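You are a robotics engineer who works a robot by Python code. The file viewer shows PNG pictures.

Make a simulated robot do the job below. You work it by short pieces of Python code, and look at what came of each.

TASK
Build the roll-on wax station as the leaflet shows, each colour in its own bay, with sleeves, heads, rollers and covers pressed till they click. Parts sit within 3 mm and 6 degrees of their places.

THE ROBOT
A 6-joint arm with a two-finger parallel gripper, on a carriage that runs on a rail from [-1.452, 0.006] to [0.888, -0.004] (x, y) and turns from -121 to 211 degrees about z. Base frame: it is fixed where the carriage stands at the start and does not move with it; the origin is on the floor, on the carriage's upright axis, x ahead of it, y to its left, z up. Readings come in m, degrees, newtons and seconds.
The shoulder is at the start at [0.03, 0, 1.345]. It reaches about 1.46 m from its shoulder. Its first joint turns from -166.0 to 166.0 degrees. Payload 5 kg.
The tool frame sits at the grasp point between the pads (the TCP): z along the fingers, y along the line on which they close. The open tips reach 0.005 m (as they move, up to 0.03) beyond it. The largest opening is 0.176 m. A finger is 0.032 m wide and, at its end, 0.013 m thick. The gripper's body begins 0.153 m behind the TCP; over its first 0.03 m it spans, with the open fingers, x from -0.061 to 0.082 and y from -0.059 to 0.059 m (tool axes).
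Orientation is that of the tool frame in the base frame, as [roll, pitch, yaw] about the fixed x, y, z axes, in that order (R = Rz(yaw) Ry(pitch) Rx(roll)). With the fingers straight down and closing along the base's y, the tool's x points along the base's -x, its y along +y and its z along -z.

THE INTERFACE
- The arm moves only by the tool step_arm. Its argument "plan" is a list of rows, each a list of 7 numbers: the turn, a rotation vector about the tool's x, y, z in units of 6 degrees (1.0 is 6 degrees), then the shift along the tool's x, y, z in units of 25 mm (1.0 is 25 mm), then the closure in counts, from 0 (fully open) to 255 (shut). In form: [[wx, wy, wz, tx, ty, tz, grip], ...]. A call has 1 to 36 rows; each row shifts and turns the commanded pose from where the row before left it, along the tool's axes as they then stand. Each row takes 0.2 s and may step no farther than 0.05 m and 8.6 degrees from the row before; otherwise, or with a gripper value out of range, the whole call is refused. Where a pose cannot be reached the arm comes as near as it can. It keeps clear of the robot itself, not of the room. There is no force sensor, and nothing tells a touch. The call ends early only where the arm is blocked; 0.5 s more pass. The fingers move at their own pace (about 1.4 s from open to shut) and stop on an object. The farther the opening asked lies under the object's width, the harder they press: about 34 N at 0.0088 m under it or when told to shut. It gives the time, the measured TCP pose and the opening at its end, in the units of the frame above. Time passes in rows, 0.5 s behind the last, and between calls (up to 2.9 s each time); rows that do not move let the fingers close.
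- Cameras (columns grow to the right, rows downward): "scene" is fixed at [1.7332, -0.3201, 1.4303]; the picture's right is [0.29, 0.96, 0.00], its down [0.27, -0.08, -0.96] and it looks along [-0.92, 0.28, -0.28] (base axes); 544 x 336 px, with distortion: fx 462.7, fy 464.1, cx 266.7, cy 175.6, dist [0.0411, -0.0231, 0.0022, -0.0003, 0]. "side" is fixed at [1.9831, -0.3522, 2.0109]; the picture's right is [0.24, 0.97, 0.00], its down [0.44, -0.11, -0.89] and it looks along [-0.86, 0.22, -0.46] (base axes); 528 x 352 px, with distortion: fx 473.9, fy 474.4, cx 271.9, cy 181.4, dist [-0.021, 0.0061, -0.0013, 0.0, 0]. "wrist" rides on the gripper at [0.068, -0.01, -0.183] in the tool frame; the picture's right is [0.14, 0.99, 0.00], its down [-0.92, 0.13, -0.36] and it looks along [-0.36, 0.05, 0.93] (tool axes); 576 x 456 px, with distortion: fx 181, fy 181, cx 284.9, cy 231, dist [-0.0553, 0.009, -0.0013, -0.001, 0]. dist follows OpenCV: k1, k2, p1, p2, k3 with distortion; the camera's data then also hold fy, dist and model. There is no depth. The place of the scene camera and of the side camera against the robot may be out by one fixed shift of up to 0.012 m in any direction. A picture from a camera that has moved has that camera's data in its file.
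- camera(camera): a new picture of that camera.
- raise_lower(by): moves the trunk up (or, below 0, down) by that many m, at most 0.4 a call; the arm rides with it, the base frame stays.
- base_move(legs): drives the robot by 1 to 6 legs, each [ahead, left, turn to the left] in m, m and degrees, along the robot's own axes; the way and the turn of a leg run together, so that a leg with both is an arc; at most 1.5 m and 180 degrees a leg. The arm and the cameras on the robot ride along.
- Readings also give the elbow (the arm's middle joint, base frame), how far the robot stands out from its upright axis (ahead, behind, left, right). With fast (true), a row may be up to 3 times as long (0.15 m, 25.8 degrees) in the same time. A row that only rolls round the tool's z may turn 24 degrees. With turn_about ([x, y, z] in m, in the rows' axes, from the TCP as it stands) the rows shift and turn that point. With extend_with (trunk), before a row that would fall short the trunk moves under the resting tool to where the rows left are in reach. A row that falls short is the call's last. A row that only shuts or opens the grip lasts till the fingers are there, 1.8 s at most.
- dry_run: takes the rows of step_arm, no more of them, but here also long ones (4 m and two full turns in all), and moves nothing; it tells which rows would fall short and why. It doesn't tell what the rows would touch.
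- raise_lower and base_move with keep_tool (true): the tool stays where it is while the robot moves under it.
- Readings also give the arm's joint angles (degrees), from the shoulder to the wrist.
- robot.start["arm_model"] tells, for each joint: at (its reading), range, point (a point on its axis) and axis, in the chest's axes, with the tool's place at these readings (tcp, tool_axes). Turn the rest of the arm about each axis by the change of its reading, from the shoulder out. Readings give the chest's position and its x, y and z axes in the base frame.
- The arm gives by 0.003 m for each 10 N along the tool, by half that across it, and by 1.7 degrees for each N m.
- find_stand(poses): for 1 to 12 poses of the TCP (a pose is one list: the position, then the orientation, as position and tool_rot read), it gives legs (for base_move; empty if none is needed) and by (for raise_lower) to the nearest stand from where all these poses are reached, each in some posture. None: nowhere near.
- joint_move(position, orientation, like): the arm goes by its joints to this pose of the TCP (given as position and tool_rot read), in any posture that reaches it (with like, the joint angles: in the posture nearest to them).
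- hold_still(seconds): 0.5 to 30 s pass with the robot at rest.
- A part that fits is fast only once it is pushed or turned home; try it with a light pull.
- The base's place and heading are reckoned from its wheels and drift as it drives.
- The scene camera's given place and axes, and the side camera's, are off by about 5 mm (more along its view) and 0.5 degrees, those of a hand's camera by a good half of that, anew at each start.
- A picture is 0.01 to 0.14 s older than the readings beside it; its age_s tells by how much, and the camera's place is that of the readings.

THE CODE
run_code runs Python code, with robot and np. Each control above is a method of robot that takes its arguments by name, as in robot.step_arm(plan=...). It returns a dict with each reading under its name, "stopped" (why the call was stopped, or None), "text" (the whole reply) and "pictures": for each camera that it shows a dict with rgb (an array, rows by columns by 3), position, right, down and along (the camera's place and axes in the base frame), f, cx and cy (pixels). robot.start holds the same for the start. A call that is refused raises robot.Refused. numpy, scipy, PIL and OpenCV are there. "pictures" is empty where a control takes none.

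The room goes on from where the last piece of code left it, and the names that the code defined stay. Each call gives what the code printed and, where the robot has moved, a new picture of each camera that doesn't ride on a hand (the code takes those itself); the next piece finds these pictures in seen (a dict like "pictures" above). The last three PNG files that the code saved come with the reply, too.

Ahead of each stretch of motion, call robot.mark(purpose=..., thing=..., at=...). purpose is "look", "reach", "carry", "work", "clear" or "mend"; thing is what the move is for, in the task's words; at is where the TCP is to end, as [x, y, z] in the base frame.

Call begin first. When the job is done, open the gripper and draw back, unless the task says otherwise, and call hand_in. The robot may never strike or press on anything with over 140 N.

Request:
begin()

```text
The code runs in /workdir/runs/start0.
time: 0.0
position: [-0.2061, 0.8487, 1.161]
tool_rot: [179.9, 0.0, -180.0]
grip_width: 0.1761
joint angles: [-105.7, 45.5, 0.0, 85.3, 0.0, 49.2, 105.7]
elbow: [-0.1021, 0.4759, 1.7682]
trunk travel left (down, up): [-0.312, 0.038]
robot x, y, heading: [-0.003, -0.0006, 0.1]
stands out: [1.119, 1.682, 0.968, 0.247]
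chest position: [0.0001, 0.0006, 1.3446]
chest axes: [[1.0, 0.0, 0.0], [0.0, 1.0, 0.0], [0.0, 0.0, 1.0]]
at 0 s; pictures: scene, side
```

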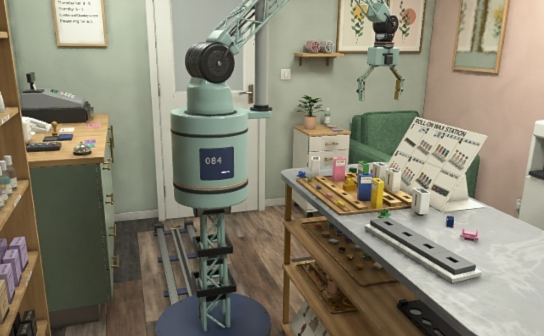

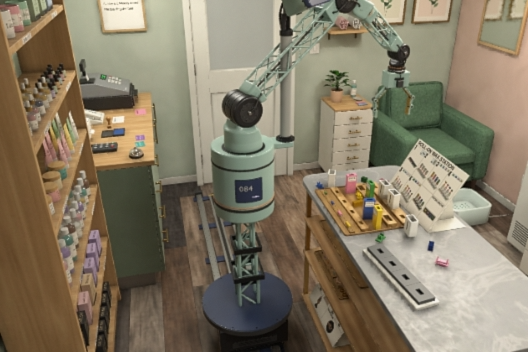

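```python
import numpy as np, cv2
from PIL import Image
print(robot.start.keys())
print(robot.start['arm_model'])
print(robot.start['text'])
r=robot.camera(camera='wrist')
print(r['text'])
w=r['pictures']['wrist']
print({k:v for k,v in w.items() if k!='rgb'})
def save(name,rgb,box=None,s=3):
    im=Image.fromarray(np.asarray(rgb).astype(np.uint8))
    if box: im=im.crop(box)
    im=im.resize((int(im.width*s),int(im.height*s)),Image.LANCZOS)
    im.save(name)
save('w.png',w['rgb'],s=2.5)
P=robot.start['pictures']
for k in P: print(k,{a:v for a,v in P[k].items() if a!='rgb'})
save('sc.png',P['scene']['rgb'],(270,100,544,320),5)
save('si.png',P['side']['rgb'],(290,120,528,330),5)
```

```text
dict_keys(['stopped', 'text', 'time', 'position', 'tool_rot', 'grip_width', 'joint angles', 'elbow', 'trunk travel left (down, up)', 'robot x, y, heading', 'stands out', 'chest position', 'chest axes', 'pictures', 'arm_model'])
{'at': [-105.66, 45.53, 0.0, 85.27, 0.0, 49.21, 105.65], 'range': [[-164.0, 164.0], [-84.0, 118.0], [0.0, 0.0], [2.0, 147.0], [-164.0, 164.0], [-115.0, 115.0], [-172.0, 172.0]], 'point': [[0.03, 0.0, -0.178], [0.03, 0.0, 0.0], [-0.0075, 0.1339, 0.1365], [-0.1036, 0.4767, 0.423], [-0.1423, 0.6148, 0.3587], [-0.2077, 0.8479, 0.1497], [-0.2077, 0.8479, 0.0797]], 'axis': [[0.0, 0.0, -1.0], [-0.9629, -0.2699, 0.0], [0.0, 0.0, 0.0], [-0.9629, -0.2699, 0.0], [-0.2043, 0.7289, -0.6534], [-0.9629, -0.2699, 0.0], [0.0, 0.0, -1.0]], 'slides': [False, False, False, False, False, False, False], 'tcp': [-0.2077, 0.8479, -0.1833], 'tool_axes': [[-1.0, -0.0001, 0.0], [-0.0001, 1.0, 0.0], [0.0, 0.0, -1.0]]}
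time: 0.0
position: [-0.2061, 0.8487, 1.161]
tool_rot: [179.9, 0.0, -180.0]
grip_width: 0.1761
joint angles: [-105.7, 45.5, 0.0, 85.3, 0.0, 49.2, 105.7]
elbow: [-0.1021, 0.4759, 1.7682]
trunk travel left (down, up): [-0.312, 0.038]
robot x, y, heading: [-0.003, -0.0006, 0.1]
stands out: [1.119, 1.682, 0.968, 0.247]
chest position: [0.0001, 0.0006, 1.3446]
chest axes: [[1.0, 0.0, 0.0], [0.0, 1.0, 0.0], [0.0, 0.0, 1.0]]
taken
{'position': array([-0.2755,  0.8383,  1.3447]), 'right': array([-0.1389,  0.9903,  0.002 ]), 'down': array([0.9224, 0.1286, 0.3643]), 'along': array([ 0.3605,  0.0525, -0.9313]), 'f': 181.0, 'cx': 284.9, 'cy': 231.0, 'fy': 181.0, 'dist': array([-0.0553,  0.009 , -0.0013, -0.001 ,  0.    ]), 'model': 'radial', 'age_s': 0.097}
scene {'position': array([ 1.7332, -0.3201,  1.4303]), 'right': array([0.2948, 0.9556, 0.    ]), 'down': array([ 0.2653, -0.0818, -0.9607]), 'along': array([-0.918 ,  0.2832, -0.2776]), 'f': 462.7, 'cx': 266.7, 'cy': 175.6, 'fy': 464.1, 'dist': array([ 0.0411, -0.0231,  0.0022, -0.0003,  0.    ]), 'model': 'radial', 'age_s': 0.095}
wrist {'position': array([-0.2755,  0.8383,  1.3447]), 'right': array([-0.1389,  0.9903,  0.002 ]), 'down': array([0.9224, 0.1286, 0.3643]), 'along': array([ 0.3605,  0.0525, -0.9313]), 'f': 181.0, 'cx': 284.9, 'cy': 231.0, 'fy': 181.0, 'dist': array([-0.0553,  0.009 , -0.0013, -0.001 ,  0.    ]), 'model': 'radial', 'age_s': 0.097}
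side {'position': array([ 1.9831, -0.3522,  2.0109]), 'right': array([0.2426, 0.9701, 0.    ]), 'down': array([ 0.4447, -0.1112, -0.8887]), 'along': array([-0.8622,  0.2156, -0.4584]), 'f': 473.9, 'cx': 271.9, 'cy': 181.4, 'fy': 474.4, 'dist': array([-0.021 ,  0.0061, -0.0013,  0.    ,  0.    ]), 'model': 'radial', 'age_s': 0.092}
at 0 s; pictures: w.png, sc.png, si.png
```

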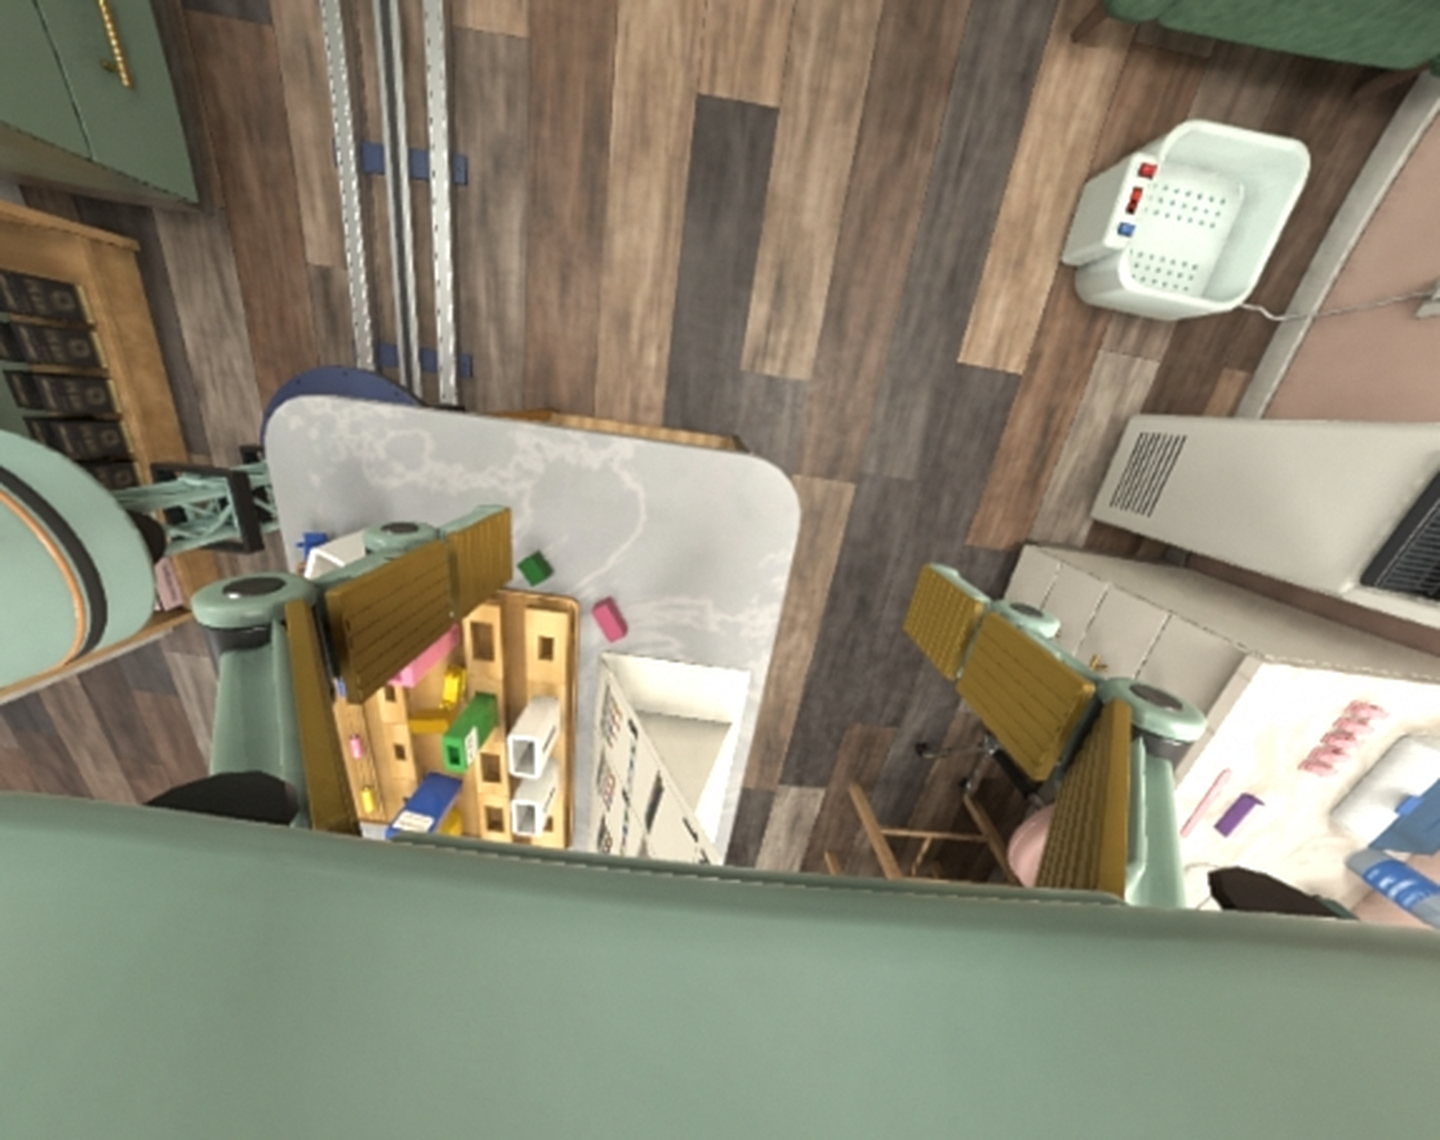

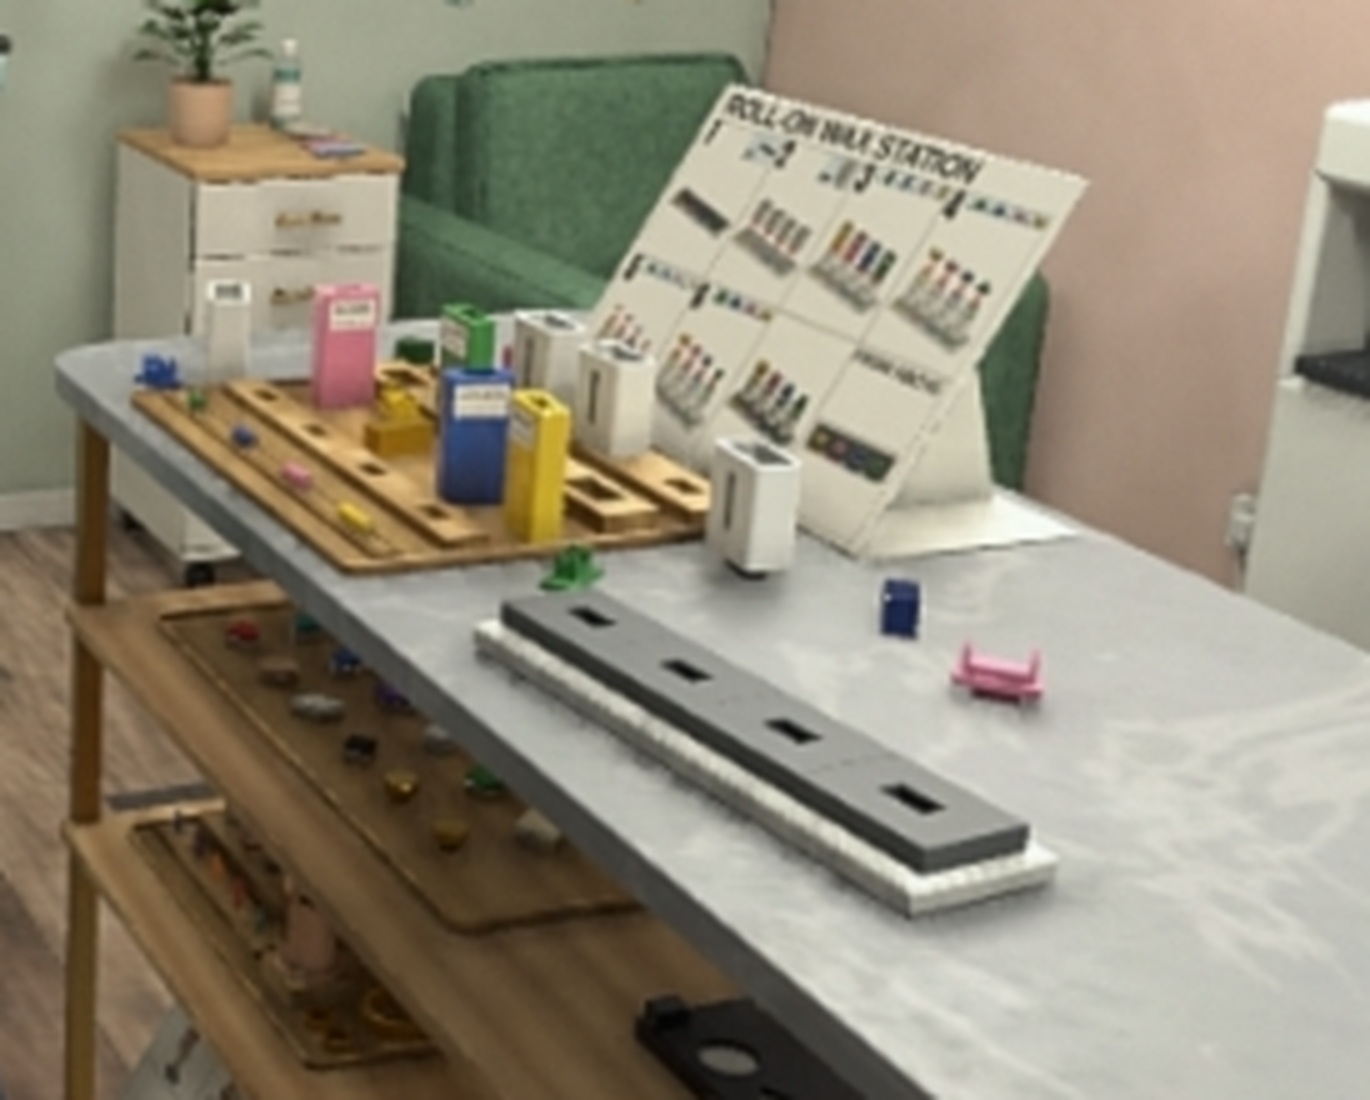

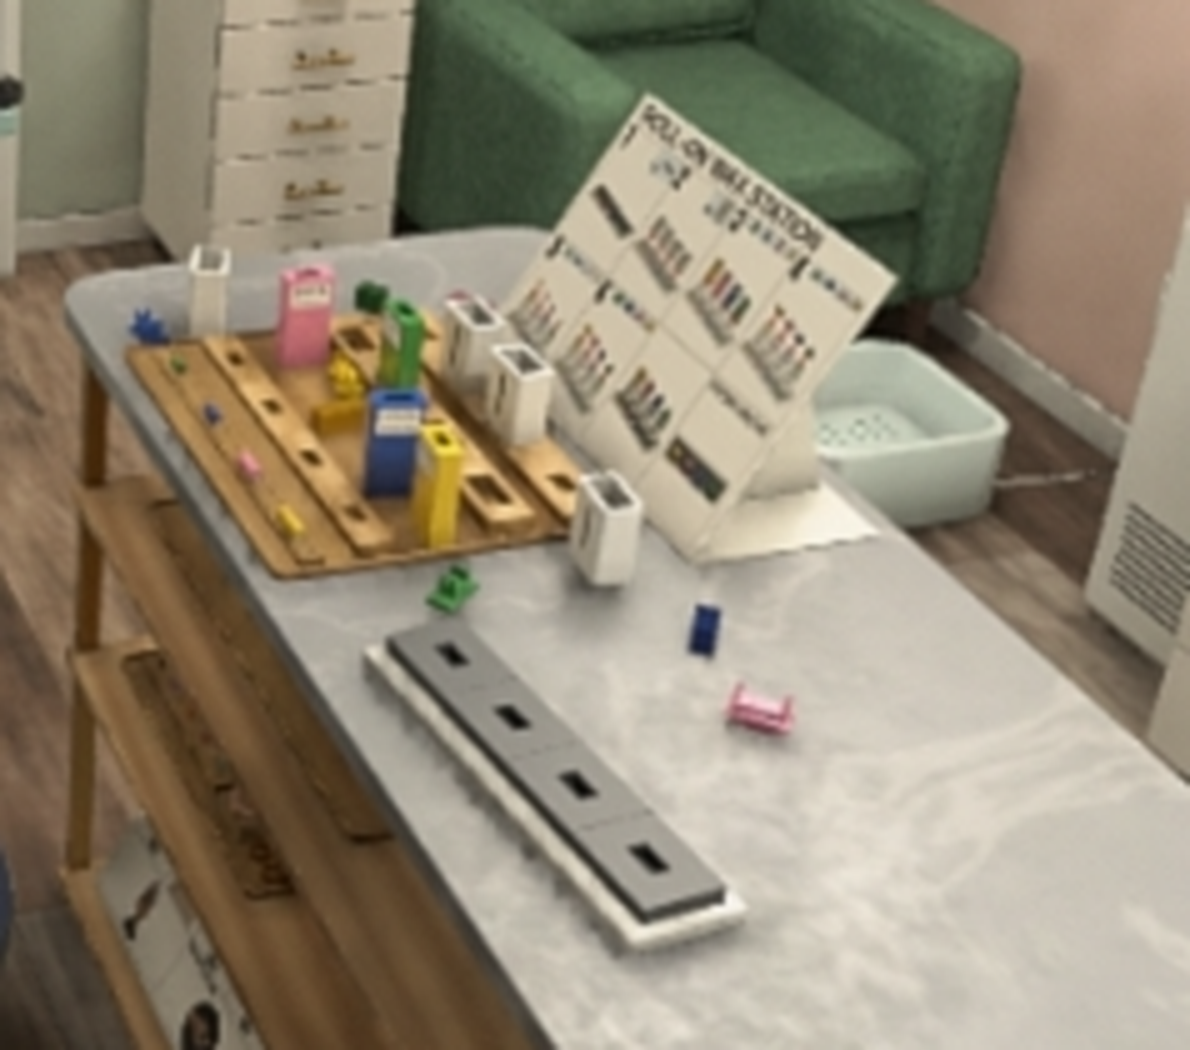

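```python
from scipy.spatial.transform import Rotation as Rot
from scipy.optimize import least_squares
def K(c): return np.array([[c['f'],0,c['cx']],[0,c.get('fy',c['f']),c['cy']],[0,0,1.]])
def CR(c): return np.array([c['right'],c['down'],c['along']],float)
def proj(c,X):
    X=np.atleast_2d(np.array(X,float)); q=(X-c['position'])@CR(c).T
    x=q[:,0]/q[:,2]; y=q[:,1]/q[:,2]; k1,k2,p1,p2,k3=c['dist']; r2=x*x+y*y
    d=1+k1*r2+k2*r2**2+k3*r2**3
    xd=x*d+2*p1*x*y+p2*(r2+2*x*x); yd=y*d+p1*(r2+2*y*y)+2*p2*x*y
    return np.c_[c['f']*xd+c['cx'],c['fy']*yd+c['cy']]
def ray(c,uv):
    uv=np.array(uv,float).reshape(-1,1,2)
    n=cv2.undistortPointsIter(uv,K(c),np.array(c['dist'],float),None,None,(cv2.TERM_CRITERIA_COUNT|cv2.TERM_CRITERIA_EPS,100,1e-10)).reshape(-1,2)
    d=np.c_[n,np.ones(len(n))]@CR(c); return d/np.linalg.norm(d,axis=1)[:,None]
def onz(c,uv,z):
    d=ray(c,uv); t=(z-c['position'][2])/d[:,2]; return np.squeeze(c['position']+d*t[:,None])
def tri(*obs):
    A=np.zeros((3,3)); b=np.zeros(3)
    for c,uv in obs:
        d=ray(c,uv)[0]; M=np.eye(3)-np.outer(d,d); A+=M; b+=M@c['position']
    X=np.linalg.solve(A,b)
    return X,[np.round(proj(c,X)[0]-uv,1) for c,uv in obs]
np.set_printoptions(precision=4,suppress=True,linewidth=150)
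S0=P['scene']; D0=P['side']; W0=w
sc=lambda u,v:((u+.5)/5+270-.5,(v+.5)/5+100-.5)
si=lambda u,v:((u+.5)/5+290-.5,(v+.5)/5+120-.5)
wr=lambda u,v:((u+.5)/2.5-.5,(v+.5)/2.5-.5)
pts={'leafTL':((733,85),(647,94)),'leafTR':((1090,178),(896,275)),'leafBR':((860,558),(700,560)),
'slot1':((590,616),(451,654)),'slot2':((686,670),(512,716)),'slot3':((793,730),(577,784)),'slot4':((913,797),(648,857)),
'baseFR':((912,880),(633,930)),'bluecover':((900,585),(706,610)),'pinkhead':((998,680),(762,712)),'greenhead':((572,572),(453,590)),
'sleeve top':((757,450),(610,488)),'yellow top':((540,398),(440,428)),'blue top':((478,374),(397,396)),'pinktop':((346,289),(307,272)),'trayc':((348,572),(281,577)),'bluehead':((158,373),(147,328)),
'rolY':((355,517),(289,519)),'rolP':((296,476),(248,464)),'rolB':((245,436),(212,411)),'rolG':((197,400),(178,365))}
for k,(a,b) in pts.items(): print(k,*tri((S0,sc(*a)),(D0,si(*b))))
print(tri((S0,sc(467,312)),(D0,si(403,309)),(W0,wr(455,752))))
print(tri((S0,sc(616,352)),(D0,si(522,360)),(W0,wr(527,817))))
print(tri((S0,sc(550,322)),(D0,si(475,311)),(W0,wr(526,755))))
save('l1.png',S0['rgb'],(380,112,492,215),11)
save('l2.png',D0['rgb'],(385,135,475,235),11)
```

```text
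leafTL [0.0178 0.8924 1.1165] [array([1.7, 0.4]), array([-1.5, -0.5])]
leafTR [0.4272 0.8999 1.1112] [array([2. , 0.6]), array([-1.5, -0.7])]
leafBR [0.4115 0.7631 0.8356] [array([3.4, 1.1]), array([-2.5, -1.2])]
slot1 [0.5531 0.4489 0.8833] [array([2.8, 0.8]), array([-2. , -0.8])]
slot2 [0.6357 0.4629 0.8791] [array([2.7, 0.9]), array([-1.9, -0.9])]
slot3 [0.7222 0.4742 0.8769] [array([2.7, 1.1]), array([-1.9, -1. ])]
slot4 [0.8076 0.4863 0.8744] [array([2.8, 1.2]), array([-1.9, -1.1])]
baseFR [0.8569 0.4494 0.8568] [array([3. , 1.4]), array([-2. , -1.2])]
bluecover [0.5227 0.7026 0.8639] [array([2.5, 0.9]), array([-1.8, -0.9])]
pinkhead [0.6385 0.6875 0.8449] [array([3. , 1.2]), array([-2.1, -1.2])]
greenhead [0.4478 0.5014 0.8682] [array([2.9, 0.8]), array([-2.2, -0.8])]
sleeve top [0.4221 0.656  0.9322] [array([2.6, 0.8]), array([-1.9, -0.8])]
yellow top [0.3253 0.5397 0.9532] [array([2.1, 0.5]), array([-1.7, -0.5])]
blue top [0.2673 0.5229 0.9566] [array([2.4, 0.5]), array([-1.9, -0.5])]
pinktop [0.0232 0.5342 0.963 ] [array([2.4, 0.4]), array([-2. , -0.4])]
trayc [0.3805 0.3698 0.8588] [array([3.2, 0.6]), array([-2.5, -0.6])]
bluehead [-0.0402  0.3918  0.8852] [array([2.3, 0.2]), array([-1.9, -0.3])]
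rolY [0.3179 0.4031 0.8744] [array([2.6, 0.5]), array([-2.1, -0.5])]
rolP [0.2193 0.4022 0.874 ] [array([2.5, 0.4]), array([-2. , -0.4])]
rolB [0.1216 0.4027 0.8762] [array([2.4, 0.3]), array([-2. , -0.4])]
rolG [0.0364 0.3973 0.8822] [array([2.5, 0.3]), array([-2.1, -0.3])]
(array([0.1151, 0.6004, 0.9597]), [array([3.1, 0.7]), array([-1.3, -0.5]), array([-2.1, -1. ])])
(array([0.2169, 0.6753, 0.9479]), [array([3.3, 0.5]), array([-1.6, -0.7]), array([-1.3, -1. ])])
(array([0.117 , 0.6762, 0.948 ]), [array([3.2, 0.2]), array([-1.4, -0.4]), array([-1.6, -1.2])])
at 0 s; pictures: l1.png, l2.png
```

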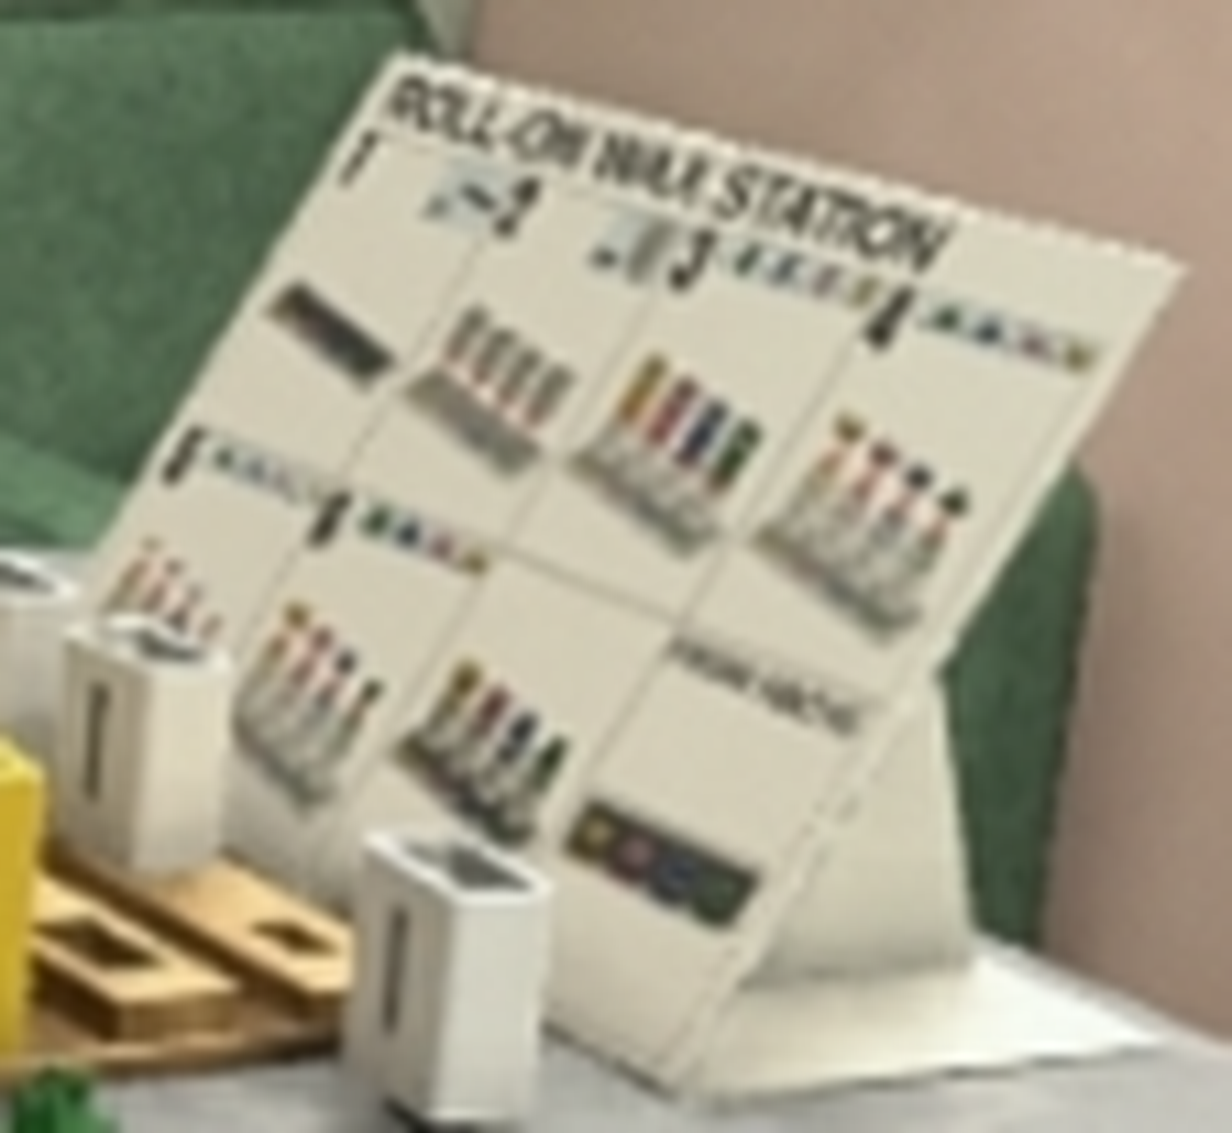

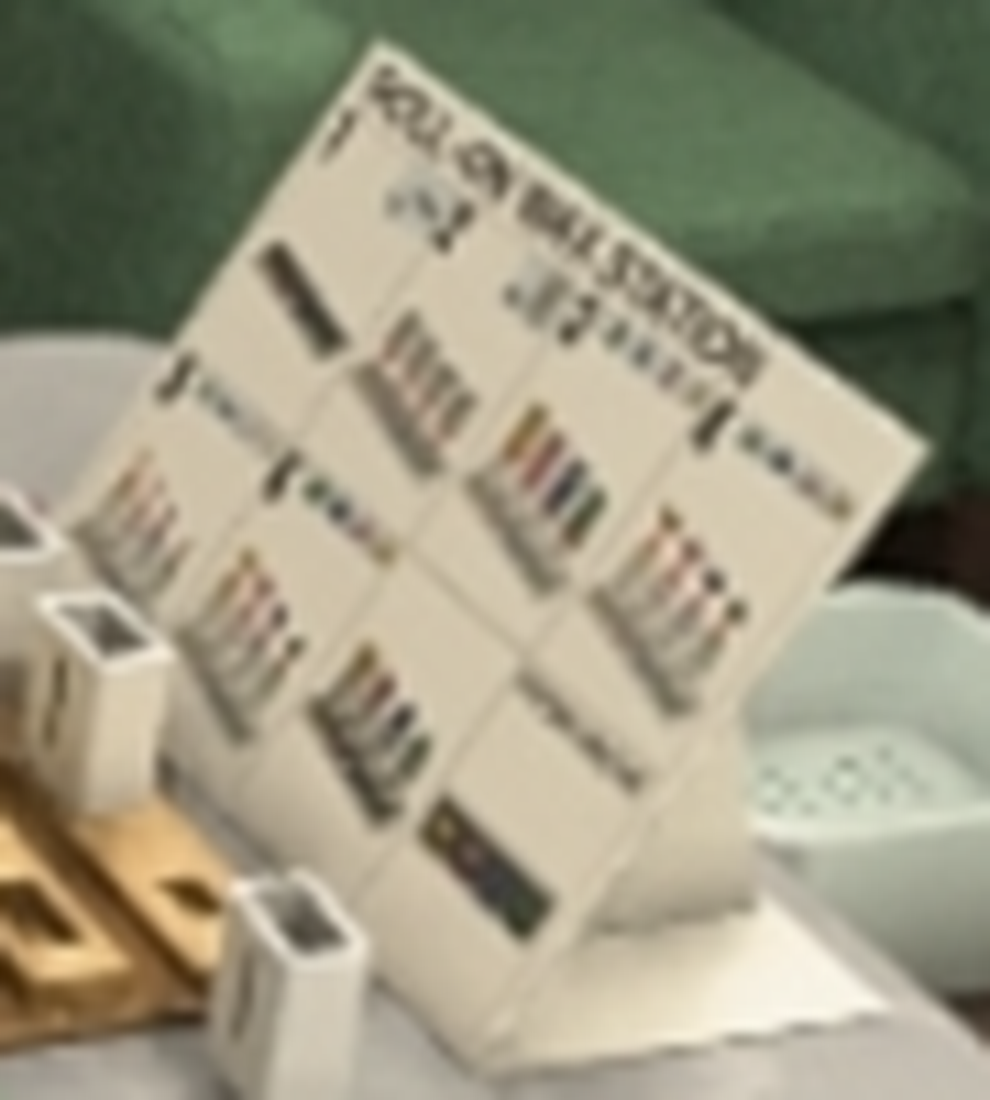

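```python
import pickle,time
from scipy.spatial.transform import Slerp
def RM(rpy): return Rot.from_euler('xyz',rpy,degrees=True).as_matrix()
def Rdown(yaw): # yaw 0: tool x = -X, tool y = +Y
    return Rot.from_euler('z',yaw,degrees=True).as_matrix()@np.diag([-1.,1,-1])
ST={'p':np.array(robot.start['position'],float),'R':Rdown(0),'g':0}
def rows_from(poses,grips,p0=None,R0=None):
    p=ST['p'] if p0 is None else p0; R=ST['R'] if R0 is None else R0; rows=[]
    for (q,Q),g in zip(poses,grips):
        t=R.T@(q-p)/0.025; wv=np.degrees(Rot.from_matrix(R.T@Q).as_rotvec())/6
        rows.append([*map(float,wv),*map(float,t),float(g)]); p,R=q,Q
    return rows
def path(wps,R1=None,vmax=0.04,wmax=7.5,blend=0.04,rot=(0,1),nmin=1,ease=True):
    # rounded polyline from the commanded pose through wps, eased at both ends
    pts=[ST['p']]+[np.array(a,float) for a in wps]; R0=ST['R']; R1=R0 if R1 is None else R1
    dense=[pts[0]]
    for i in range(1,len(pts)-1):
        a,b,c=pts[i-1],pts[i],pts[i+1]; la,lc=np.linalg.norm(b-a),np.linalg.norm(c-b)
        ra=min(blend,la*(0.9 if i==1 else .5)); rc=min(blend,lc*(0.9 if i==len(pts)-2 else .5))
        A=b+(a-b)/max(la,1e-9)*ra; C=b+(c-b)/max(lc,1e-9)*rc
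        for t in np.linspace(0,1,15): dense.append((1-t)**2*A+2*t*(1-t)*b+t*t*C)
    dense.append(pts[-1]); dense=np.array(dense)
    s=np.r_[0,np.cumsum(np.linalg.norm(np.diff(dense,axis=0),axis=1)+1e-9)]; L=s[-1]
    rv=Rot.from_matrix(R0.T@R1).as_rotvec(); ang=np.degrees(np.linalg.norm(rv))
    for n in range(nmin,200):
        v=np.ones(n)
        if ease and n>=4: v[0]=v[-1]=.4; v[1]=v[-2]=.8
        elif ease and n>=2: v[-1]=.6
        f=np.r_[0,np.cumsum(v)/v.sum()]; fr=np.clip((f-rot[0])/(rot[1]-rot[0]),0,1)
        if np.diff(f).max()*L<=vmax and np.diff(fr).max()*ang<=wmax: break
    return [(np.array([np.interp(f[i]*L,s,dense[:,k]) for k in range(3)]),R0@Rot.from_rotvec(rv*fr[i]).as_matrix()) for i in range(1,n+1)]
LOG=[]; PICS=[]
def run(poses,grips=None,quiet=False):
    if grips is None: grips=ST['g']
    if np.isscalar(grips): grips=[grips]*len(poses)
    while len(poses):
        ps,gs=poses[:36],grips[:36]; poses,grips=poses[36:],grips[36:]
        r=robot.step_arm(plan=rows_from(ps,gs))
        ST['p'],ST['R'],ST['g']=ps[-1][0].copy(),ps[-1][1].copy(),gs[-1]; ST['r']=r
        e=np.array(r['position'])-ST['p']; er=np.degrees(Rot.from_matrix(RM(r['tool_rot'])@ST['R'].T).as_rotvec())
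        LOG.append((ST['p'].copy(),ST['R'].copy(),ST['g'],{k:v for k,v in r.items() if k!='pictures'}))
        if not quiet: print('t',r['time'],'cmd',ST['p'],'err mm',np.round(e*1e3,1),'rot err',np.round(er,2),'g',ST['g'],'w',r['grip_width'],'stop',r['stopped'])
        if r['stopped']: print(r['text']); raise RuntimeError('stopped')
    return r
def snap(name=None):
    c=dict(robot.camera(camera='wrist')['pictures']['wrist']); r=ST.get('r',robot.start)
    c.update(p=np.array(r['position'],float),R=RM(r['tool_rot']),pc=ST['p'].copy(),Rc=ST['R'].copy(),w=r['grip_width'],g=ST['g'],name=name,i=len(PICS))
    PICS.append(c); return c
W0=snap('start')
ps=path([(-0.08,0.72,1.14),(0.10,0.70,1.05)],blend=0.12)
rows=rows_from(ps,[150]*len(ps)); print(len(rows))
d=robot.dry_run(plan=rows); print(d)
d=robot.dry_run(plan=[[0,0,15,4,0,0,0]]); print(d['text'])
for q in [(-0.04,0.39,0.88),(0.81,0.49,0.96),(0.81,0.49,1.15),(-0.02,0.45,1.1)]:
    print(robot.dry_run(plan=rows_from([(np.array(q),Rdown(0))],[0]))['text'])
```

```text
11
{'stopped': None, 'text': "would fall short: row 1, 2, 3, 4, 5, 6, 7, 8, 9, 10, 11 (row 1: the arm would meet the robot's body; short by 0.005 m and 0.0 degrees; another posture of the arm reaches the last pose; with extend_with the robot looks for a place from which the rows are in reach)", 'would fall short': "row 1, 2, 3, 4, 5, 6, 7, 8, 9, 10, 11 (row 1: the arm would meet the robot's body; short by 0.005 m and 0.0 degrees; another posture of the arm reaches the last pose; with extend_with the robot looks for a place from which the rows are in reach)", 'pictures': {}}
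would fall short: row 1 (row 1: joint 6 at its end (1 is at the shoulder); short by 0.029 m and 26.0 degrees; another posture of the arm reaches the last pose; with extend_with the robot looks for a place from which the rows are in reach)
would fall short: row 1 (row 1: the arm would meet the robot's body; short by 0.545 m and 0.0 degrees; no clear posture reaches the last pose from here; it does with the tool turned by [-15.0, 0.0, 0.0] degrees about the base axes; with extend_with the robot looks for a place from which the rows are in reach)
would fall short: row 1 (row 1: the arm would meet the robot's body; short by 1.077 m and 0.0 degrees; another posture of the arm reaches the last pose; with extend_with the robot looks for a place from which the rows are in reach)
would fall short: row 1 (row 1: the arm would meet the robot's body; short by 1.064 m and 0.0 degrees; another posture of the arm reaches the last pose; with extend_with the robot looks for a place from which the rows are in reach)
would fall short: row 1 (row 1: the arm would meet the robot's body; short by 0.435 m and 0.0 degrees; no clear posture reaches the last pose from here; with extend_with the robot looks for a place from which the rows are in reach)
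at 0 s; pictures: scene, side
```

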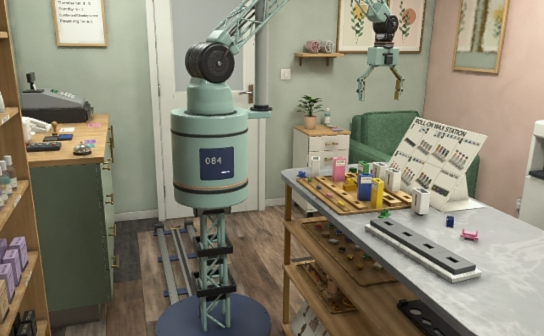

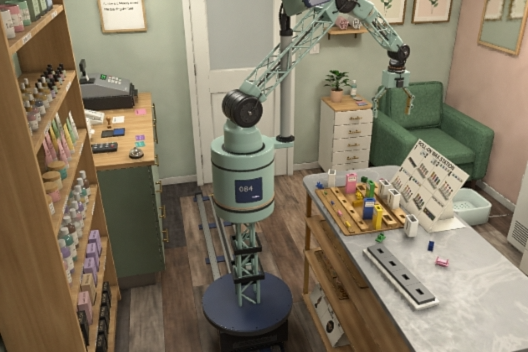

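```python
save('a.png',S0['rgb'],(140,0,420,200),5)
save('b.png',D0['rgb'],(190,0,430,200),5)
print(tri((S0,(261,108)),(D0,(286,139))))
def pose6(q,yaw=0): return [*map(float,q),*map(float,Rot.from_matrix(Rdown(yaw)).as_euler('xyz',degrees=True))]
Q=[(-0.04,0.39,0.87),(0.81,0.49,0.96),(0.81,0.49,1.15),(-0.02,0.45,1.1),(0.0,0.72,0.87),(0.2,0.68,1.0),(0.32,0.40,0.88),(0.55,0.45,1.1),(0.64,0.69,0.87)]
print(robot.find_stand(poses=[pose6(q) for q in Q])['text'])
for q in Q: print(q,robot.find_stand(poses=[pose6(q)])['text'])
```

```text
(array([0.0307, 0.1926, 1.1855]), [array([2.6, 0.1]), array([-2.2, -0.1])])
legs: [[0.154, -0.0006, 0.0], [0.0, 0.0, 90.0]]
by: -0.3
(-0.04, 0.39, 0.87) legs: [[0.079, -0.0003, 0.0]]
by: 0.0
(0.81, 0.49, 0.96) legs: [[0.079, -0.0003, 0.0]]
by: 0.0
(0.81, 0.49, 1.15) legs: [[0.079, -0.0003, 0.0]]
by: 0.0
(-0.02, 0.45, 1.1) legs: [[0.15, -0.0006, 0.0], [0.0, 0.0, -15.0]]
by: 0.0
(0.0, 0.72, 0.87) legs: []
by: 0.0
(0.2, 0.68, 1.0) legs: []
by: 0.0
(0.32, 0.4, 0.88) legs: []
by: 0.0
(0.55, 0.45, 1.1) legs: []
by: 0.0
(0.64, 0.69, 0.87) legs: [[0.079, -0.0003, 0.0]]
by: 0.0
at 0 s; pictures: scene, side, a.png, b.png
```

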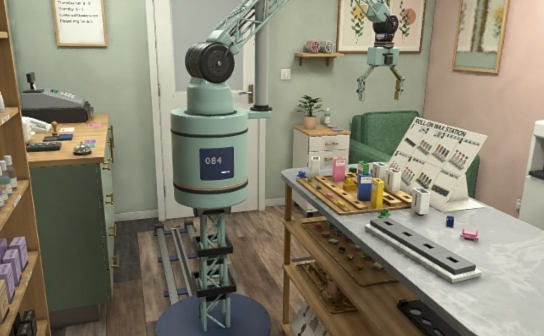

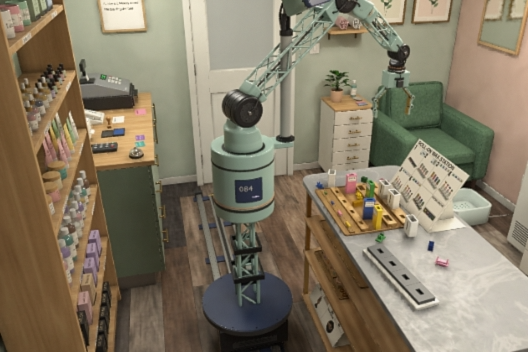

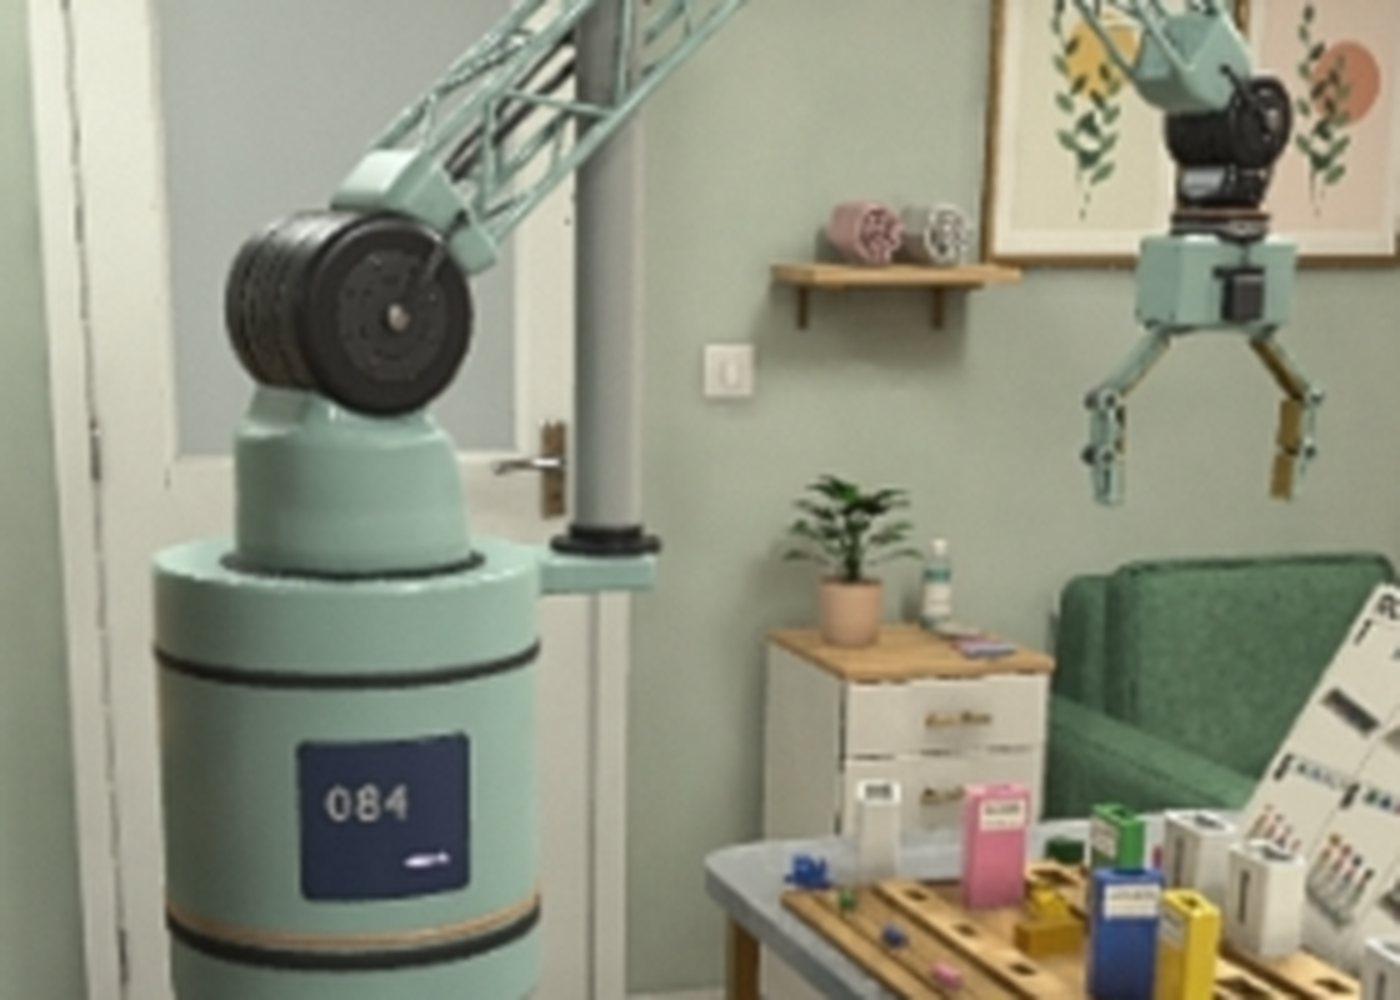

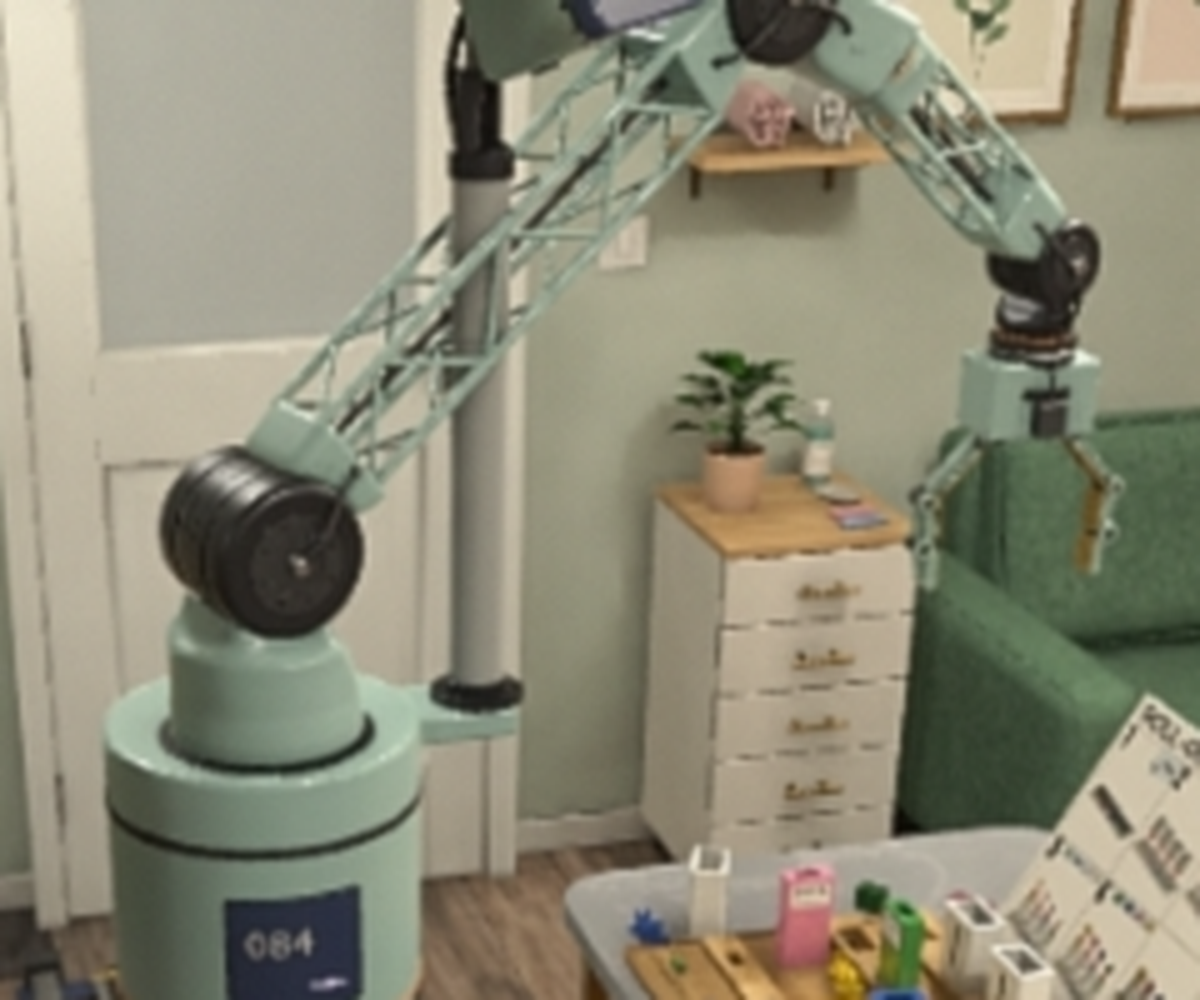

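```python
p0=ST['p']
def dry(q,R=None,p0=None):
    return robot.dry_run(plan=rows_from([(np.array(q,float),Rdown(0) if R is None else R)],[0]))['text']
print('zero',robot.dry_run(plan=[[0,0,0,0,0,0,0]])['text'])
for d in [(1,0,0),(-1,0,0),(0,1,0),(0,-1,0),(0,0,1),(0,0,-1)]:
    for s in (0.005,0.03,0.15,0.4):
        print(d,s,dry(p0+np.array(d)*s)[:230])
```

```text
zero every row is in reach
(1, 0, 0) 0.005 every row is in reach
(1, 0, 0) 0.03 every row is in reach
(1, 0, 0) 0.15 would fall short: row 1 (row 1: the arm would meet the robot's body; short by 0.12 m and 0.0 degrees; no clear posture reaches the last pose from here; it does with the tool turned by [-15.0, 0.0, 0.0] degrees about the base axes;
(1, 0, 0) 0.4 would fall short: row 1 (row 1: the arm would meet the robot's body; short by 0.37 m and 0.0 degrees; another posture of the arm reaches the last pose; with extend_with the robot looks for a place from which the rows are in reach)
(-1, 0, 0) 0.005 every row is in reach
(-1, 0, 0) 0.03 every row is in reach
(-1, 0, 0) 0.15 every row is in reach
(-1, 0, 0) 0.4 every row is in reach
(0, 1, 0) 0.005 every row is in reach
(0, 1, 0) 0.03 every row is in reach
(0, 1, 0) 0.15 every row is in reach
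(0, 1, 0) 0.4 would fall short: row 1 (row 1: the arm is stretched; short by 0.162 m and 0.0 degrees; no clear posture reaches the last pose from here; with extend_with the robot looks for a place from which the rows are in reach)
(0, -1, 0) 0.005 every row is in reach
(0, -1, 0) 0.03 would fall short: row 1 (row 1: the arm would meet the robot's body; short by 0.021 m and 0.0 degrees; no clear posture reaches the last pose from here; it does with the tool turned by [-15.0, 0.0, 0.0] degrees about the base axes
(0, -1, 0) 0.15 would fall short: row 1 (row 1: the arm would meet the robot's body; short by 0.141 m and 0.0 degrees; no clear posture reaches the last pose from here; it does with the tool turned by [-30.0, 0.0, 0.0] degrees about the base axes
(0, -1, 0) 0.4 would fall short: row 1 (row 1: the arm would meet the robot's body; short by 0.391 m and 0.0 degrees; the last pose is in reach with the trunk moved by -0.15 m; with extend_with the robot looks for a place from which the rows are
(0, 0, 1) 0.005 every row is in reach
(0, 0, 1) 0.03 would fall short: row 1 (row 1: the arm would meet the robot's body; short by 0.018 m and 0.0 degrees; no clear posture reaches the last pose from here; it does with the tool turned by [-15.0, 0.0, 0.0] degrees about the base axes
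(0, 0, 1) 0.15 would fall short: row 1 (row 1: the arm would meet the robot's body; short by 0.138 m and 0.0 degrees; no clear posture reaches the last pose from here; it does with the tool turned by [-15.0, 0.0, 0.0] degrees about the base axes
(0, 0, 1) 0.4 would fall short: row 1 (row 1: the arm would meet the robot's body; short by 0.388 m and 0.0 degrees; no clear posture reaches the last pose from here; with extend_with the robot looks for a place from which the rows are in reach
(0, 0, -1) 0.005 every row is in reach
(0, 0, -1) 0.03 every row is in reach
(0, 0, -1) 0.15 every row is in reach
(0, 0, -1) 0.4 every row is in reach
at 0 s; pictures: scene, side
```

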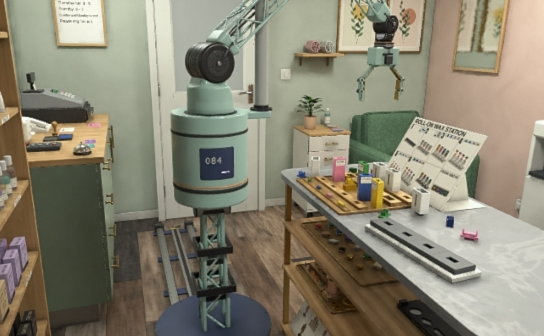

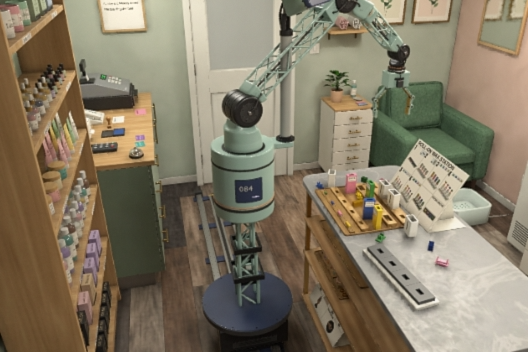

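```python
def dryp(wps,R=None):
    ps=[(np.array(q,float),Rdown(0) if R is None else R) for q in wps]
    return robot.dry_run(plan=rows_from(ps,[0]*len(ps)))['text']
for rr,z in [(0.88,1.16),(0.95,1.16),(1.0,1.16),(1.05,1.16),(1.08,1.16),(1.0,1.05),(1.08,1.0),(0.88,0.9),(1.0,0.7)]:
    wps=[(0.03+rr*np.cos(np.radians(a)),rr*np.sin(np.radians(a)),z) for a in range(105,30,-5)]
    print(rr,z,dryp(wps)[:200])
```

```text
0.88 1.16 every row is in reach
0.95 1.16 every row is in reach
1.0 1.16 every row is in reach
1.05 1.16 every row is in reach
1.08 1.16 every row is in reach
1.0 1.05 every row is in reach
1.08 1.0 every row is in reach
0.88 0.9 every row is in reach
1.0 0.7 every row is in reach
at 0 s; pictures: scene, side
```

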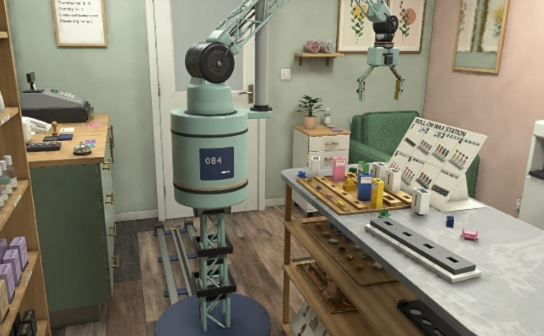

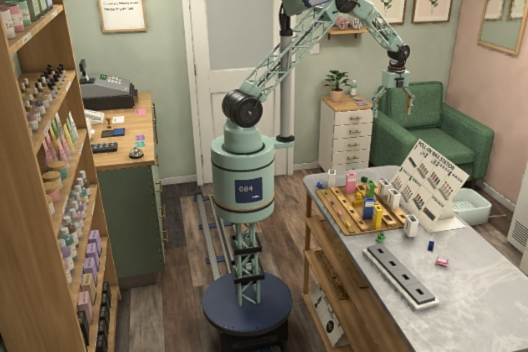

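```python
def teststand(x,h,dz,targets):
    Rz=Rot.from_euler('z',-h,degrees=True).as_matrix()
    out=[]
    for name,q,yaw in targets:
        ql=Rz@(np.array(q)-[x,-0.003,0])-[0,0,dz]
        az=np.degrees(np.arctan2(ql[1],ql[0]-.03))
        ps=[]
        for a in np.linspace(105,az,8): ps.append((np.array([0.03+.9*np.cos(np.radians(a)),.9*np.sin(np.radians(a)),1.16]),Rdown(a-105)))
        ps.append((ps[-1][0],Rdown(yaw-h))); ps.append((ql,Rdown(yaw-h)))
        t=robot.dry_run(plan=rows_from(ps,[0]*len(ps)))['text']
        if 'every' not in t: out.append((name,t[:130]))
    return out
T=[('bh',(-0.04,0.39,0.87),8),('bh2',(-0.04,0.39,1.1),60),('s4',(0.81,0.47,0.93),8),('s4b',(0.81,0.47,1.02),8),('s4c',(0.81,0.47,1.2),8),('s3',(0.72,0.455,1.02),8),('s2',(0.635,0.445,1.02),8),('s1',(0.55,0.43,0.93),8),('s1b',(0.55,0.43,1.02),8),('s1c',(0.55,0.43,1.2),8),('pc',(0,0.73,0.87),30),('pc2',(0,0.73,1.12),30),('ry',(0.32,0.39,0.87),0),('ry2',(0.32,0.39,1.05),0),('ph',(0.64,0.69,0.86),70)]
for x,h,dz in [(0.8,135,0),(0.8,120,-.15),(0.65,120,-0.22),(0.65,90,-0.25),(0.65,105,-0.25)]:
    print(x,h,dz); 
    for o in teststand(x,h,dz,T): print('   ',o)
```

```text
0.8 135 0
0.8 120 -0.15
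0.65 120 -0.22
0.65 90 -0.25
    ('bh2', "would fall short: row 10 (row 10: the arm would meet the robot's body; short by 0.112 m and 0.0 degrees; no clear posture reaches ")
0.65 105 -0.25
at 0 s; pictures: scene, side
```

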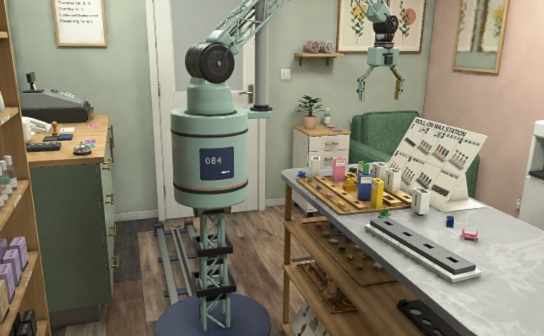

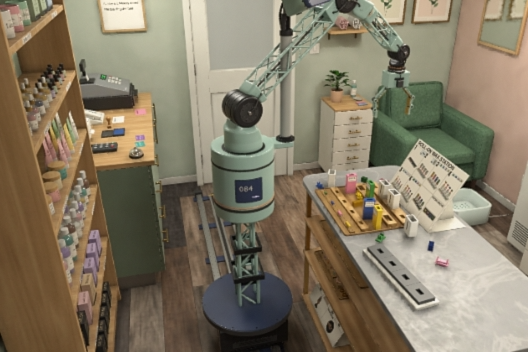

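```python
for X in [(0.0178,0.8924,1.1165),(0.0178,0.8924,1.14),(0.002,0.757,0.84)]: print((proj(W0,X)+.5)*2.5)
print(onz(S0,[sc(70,380),sc(500,700),sc(930,1090)],0.85))
print(onz(D0,[si(70,300),si(300,660),si(550,1040)],0.85))
print(onz(W0,[wr(262,440),wr(285,600),wr(310,397),wr(740,455),wr(798,520),wr(730,860),wr(604,655)],0.85))
save('a.png',W0['rgb'],(100,190,340,360),6)
```

```text
[[730.4166 846.746 ]]
[[731.6053 877.5501]]
[[617.7369 627.8736]]
[[-0.1633  0.3449  0.85  ]
 [ 0.5766  0.3655  0.85  ]
 [ 0.9991  0.3385  0.85  ]]
[[-0.1795  0.3645  0.85  ]
 [ 0.4951  0.3528  0.85  ]
 [ 0.9406  0.3499  0.85  ]]
[[-0.1762  0.3545  0.85  ]
 [ 0.0195  0.341   0.85  ]
 [-0.2279  0.4174  0.85  ]
 [-0.2275  0.8751  0.85  ]
 [-0.1666  0.9509  0.85  ]
 [ 0.3922  0.9608  0.85  ]
 [ 0.0382  0.7443  0.85  ]]
at 0 s; pictures: a.png
```

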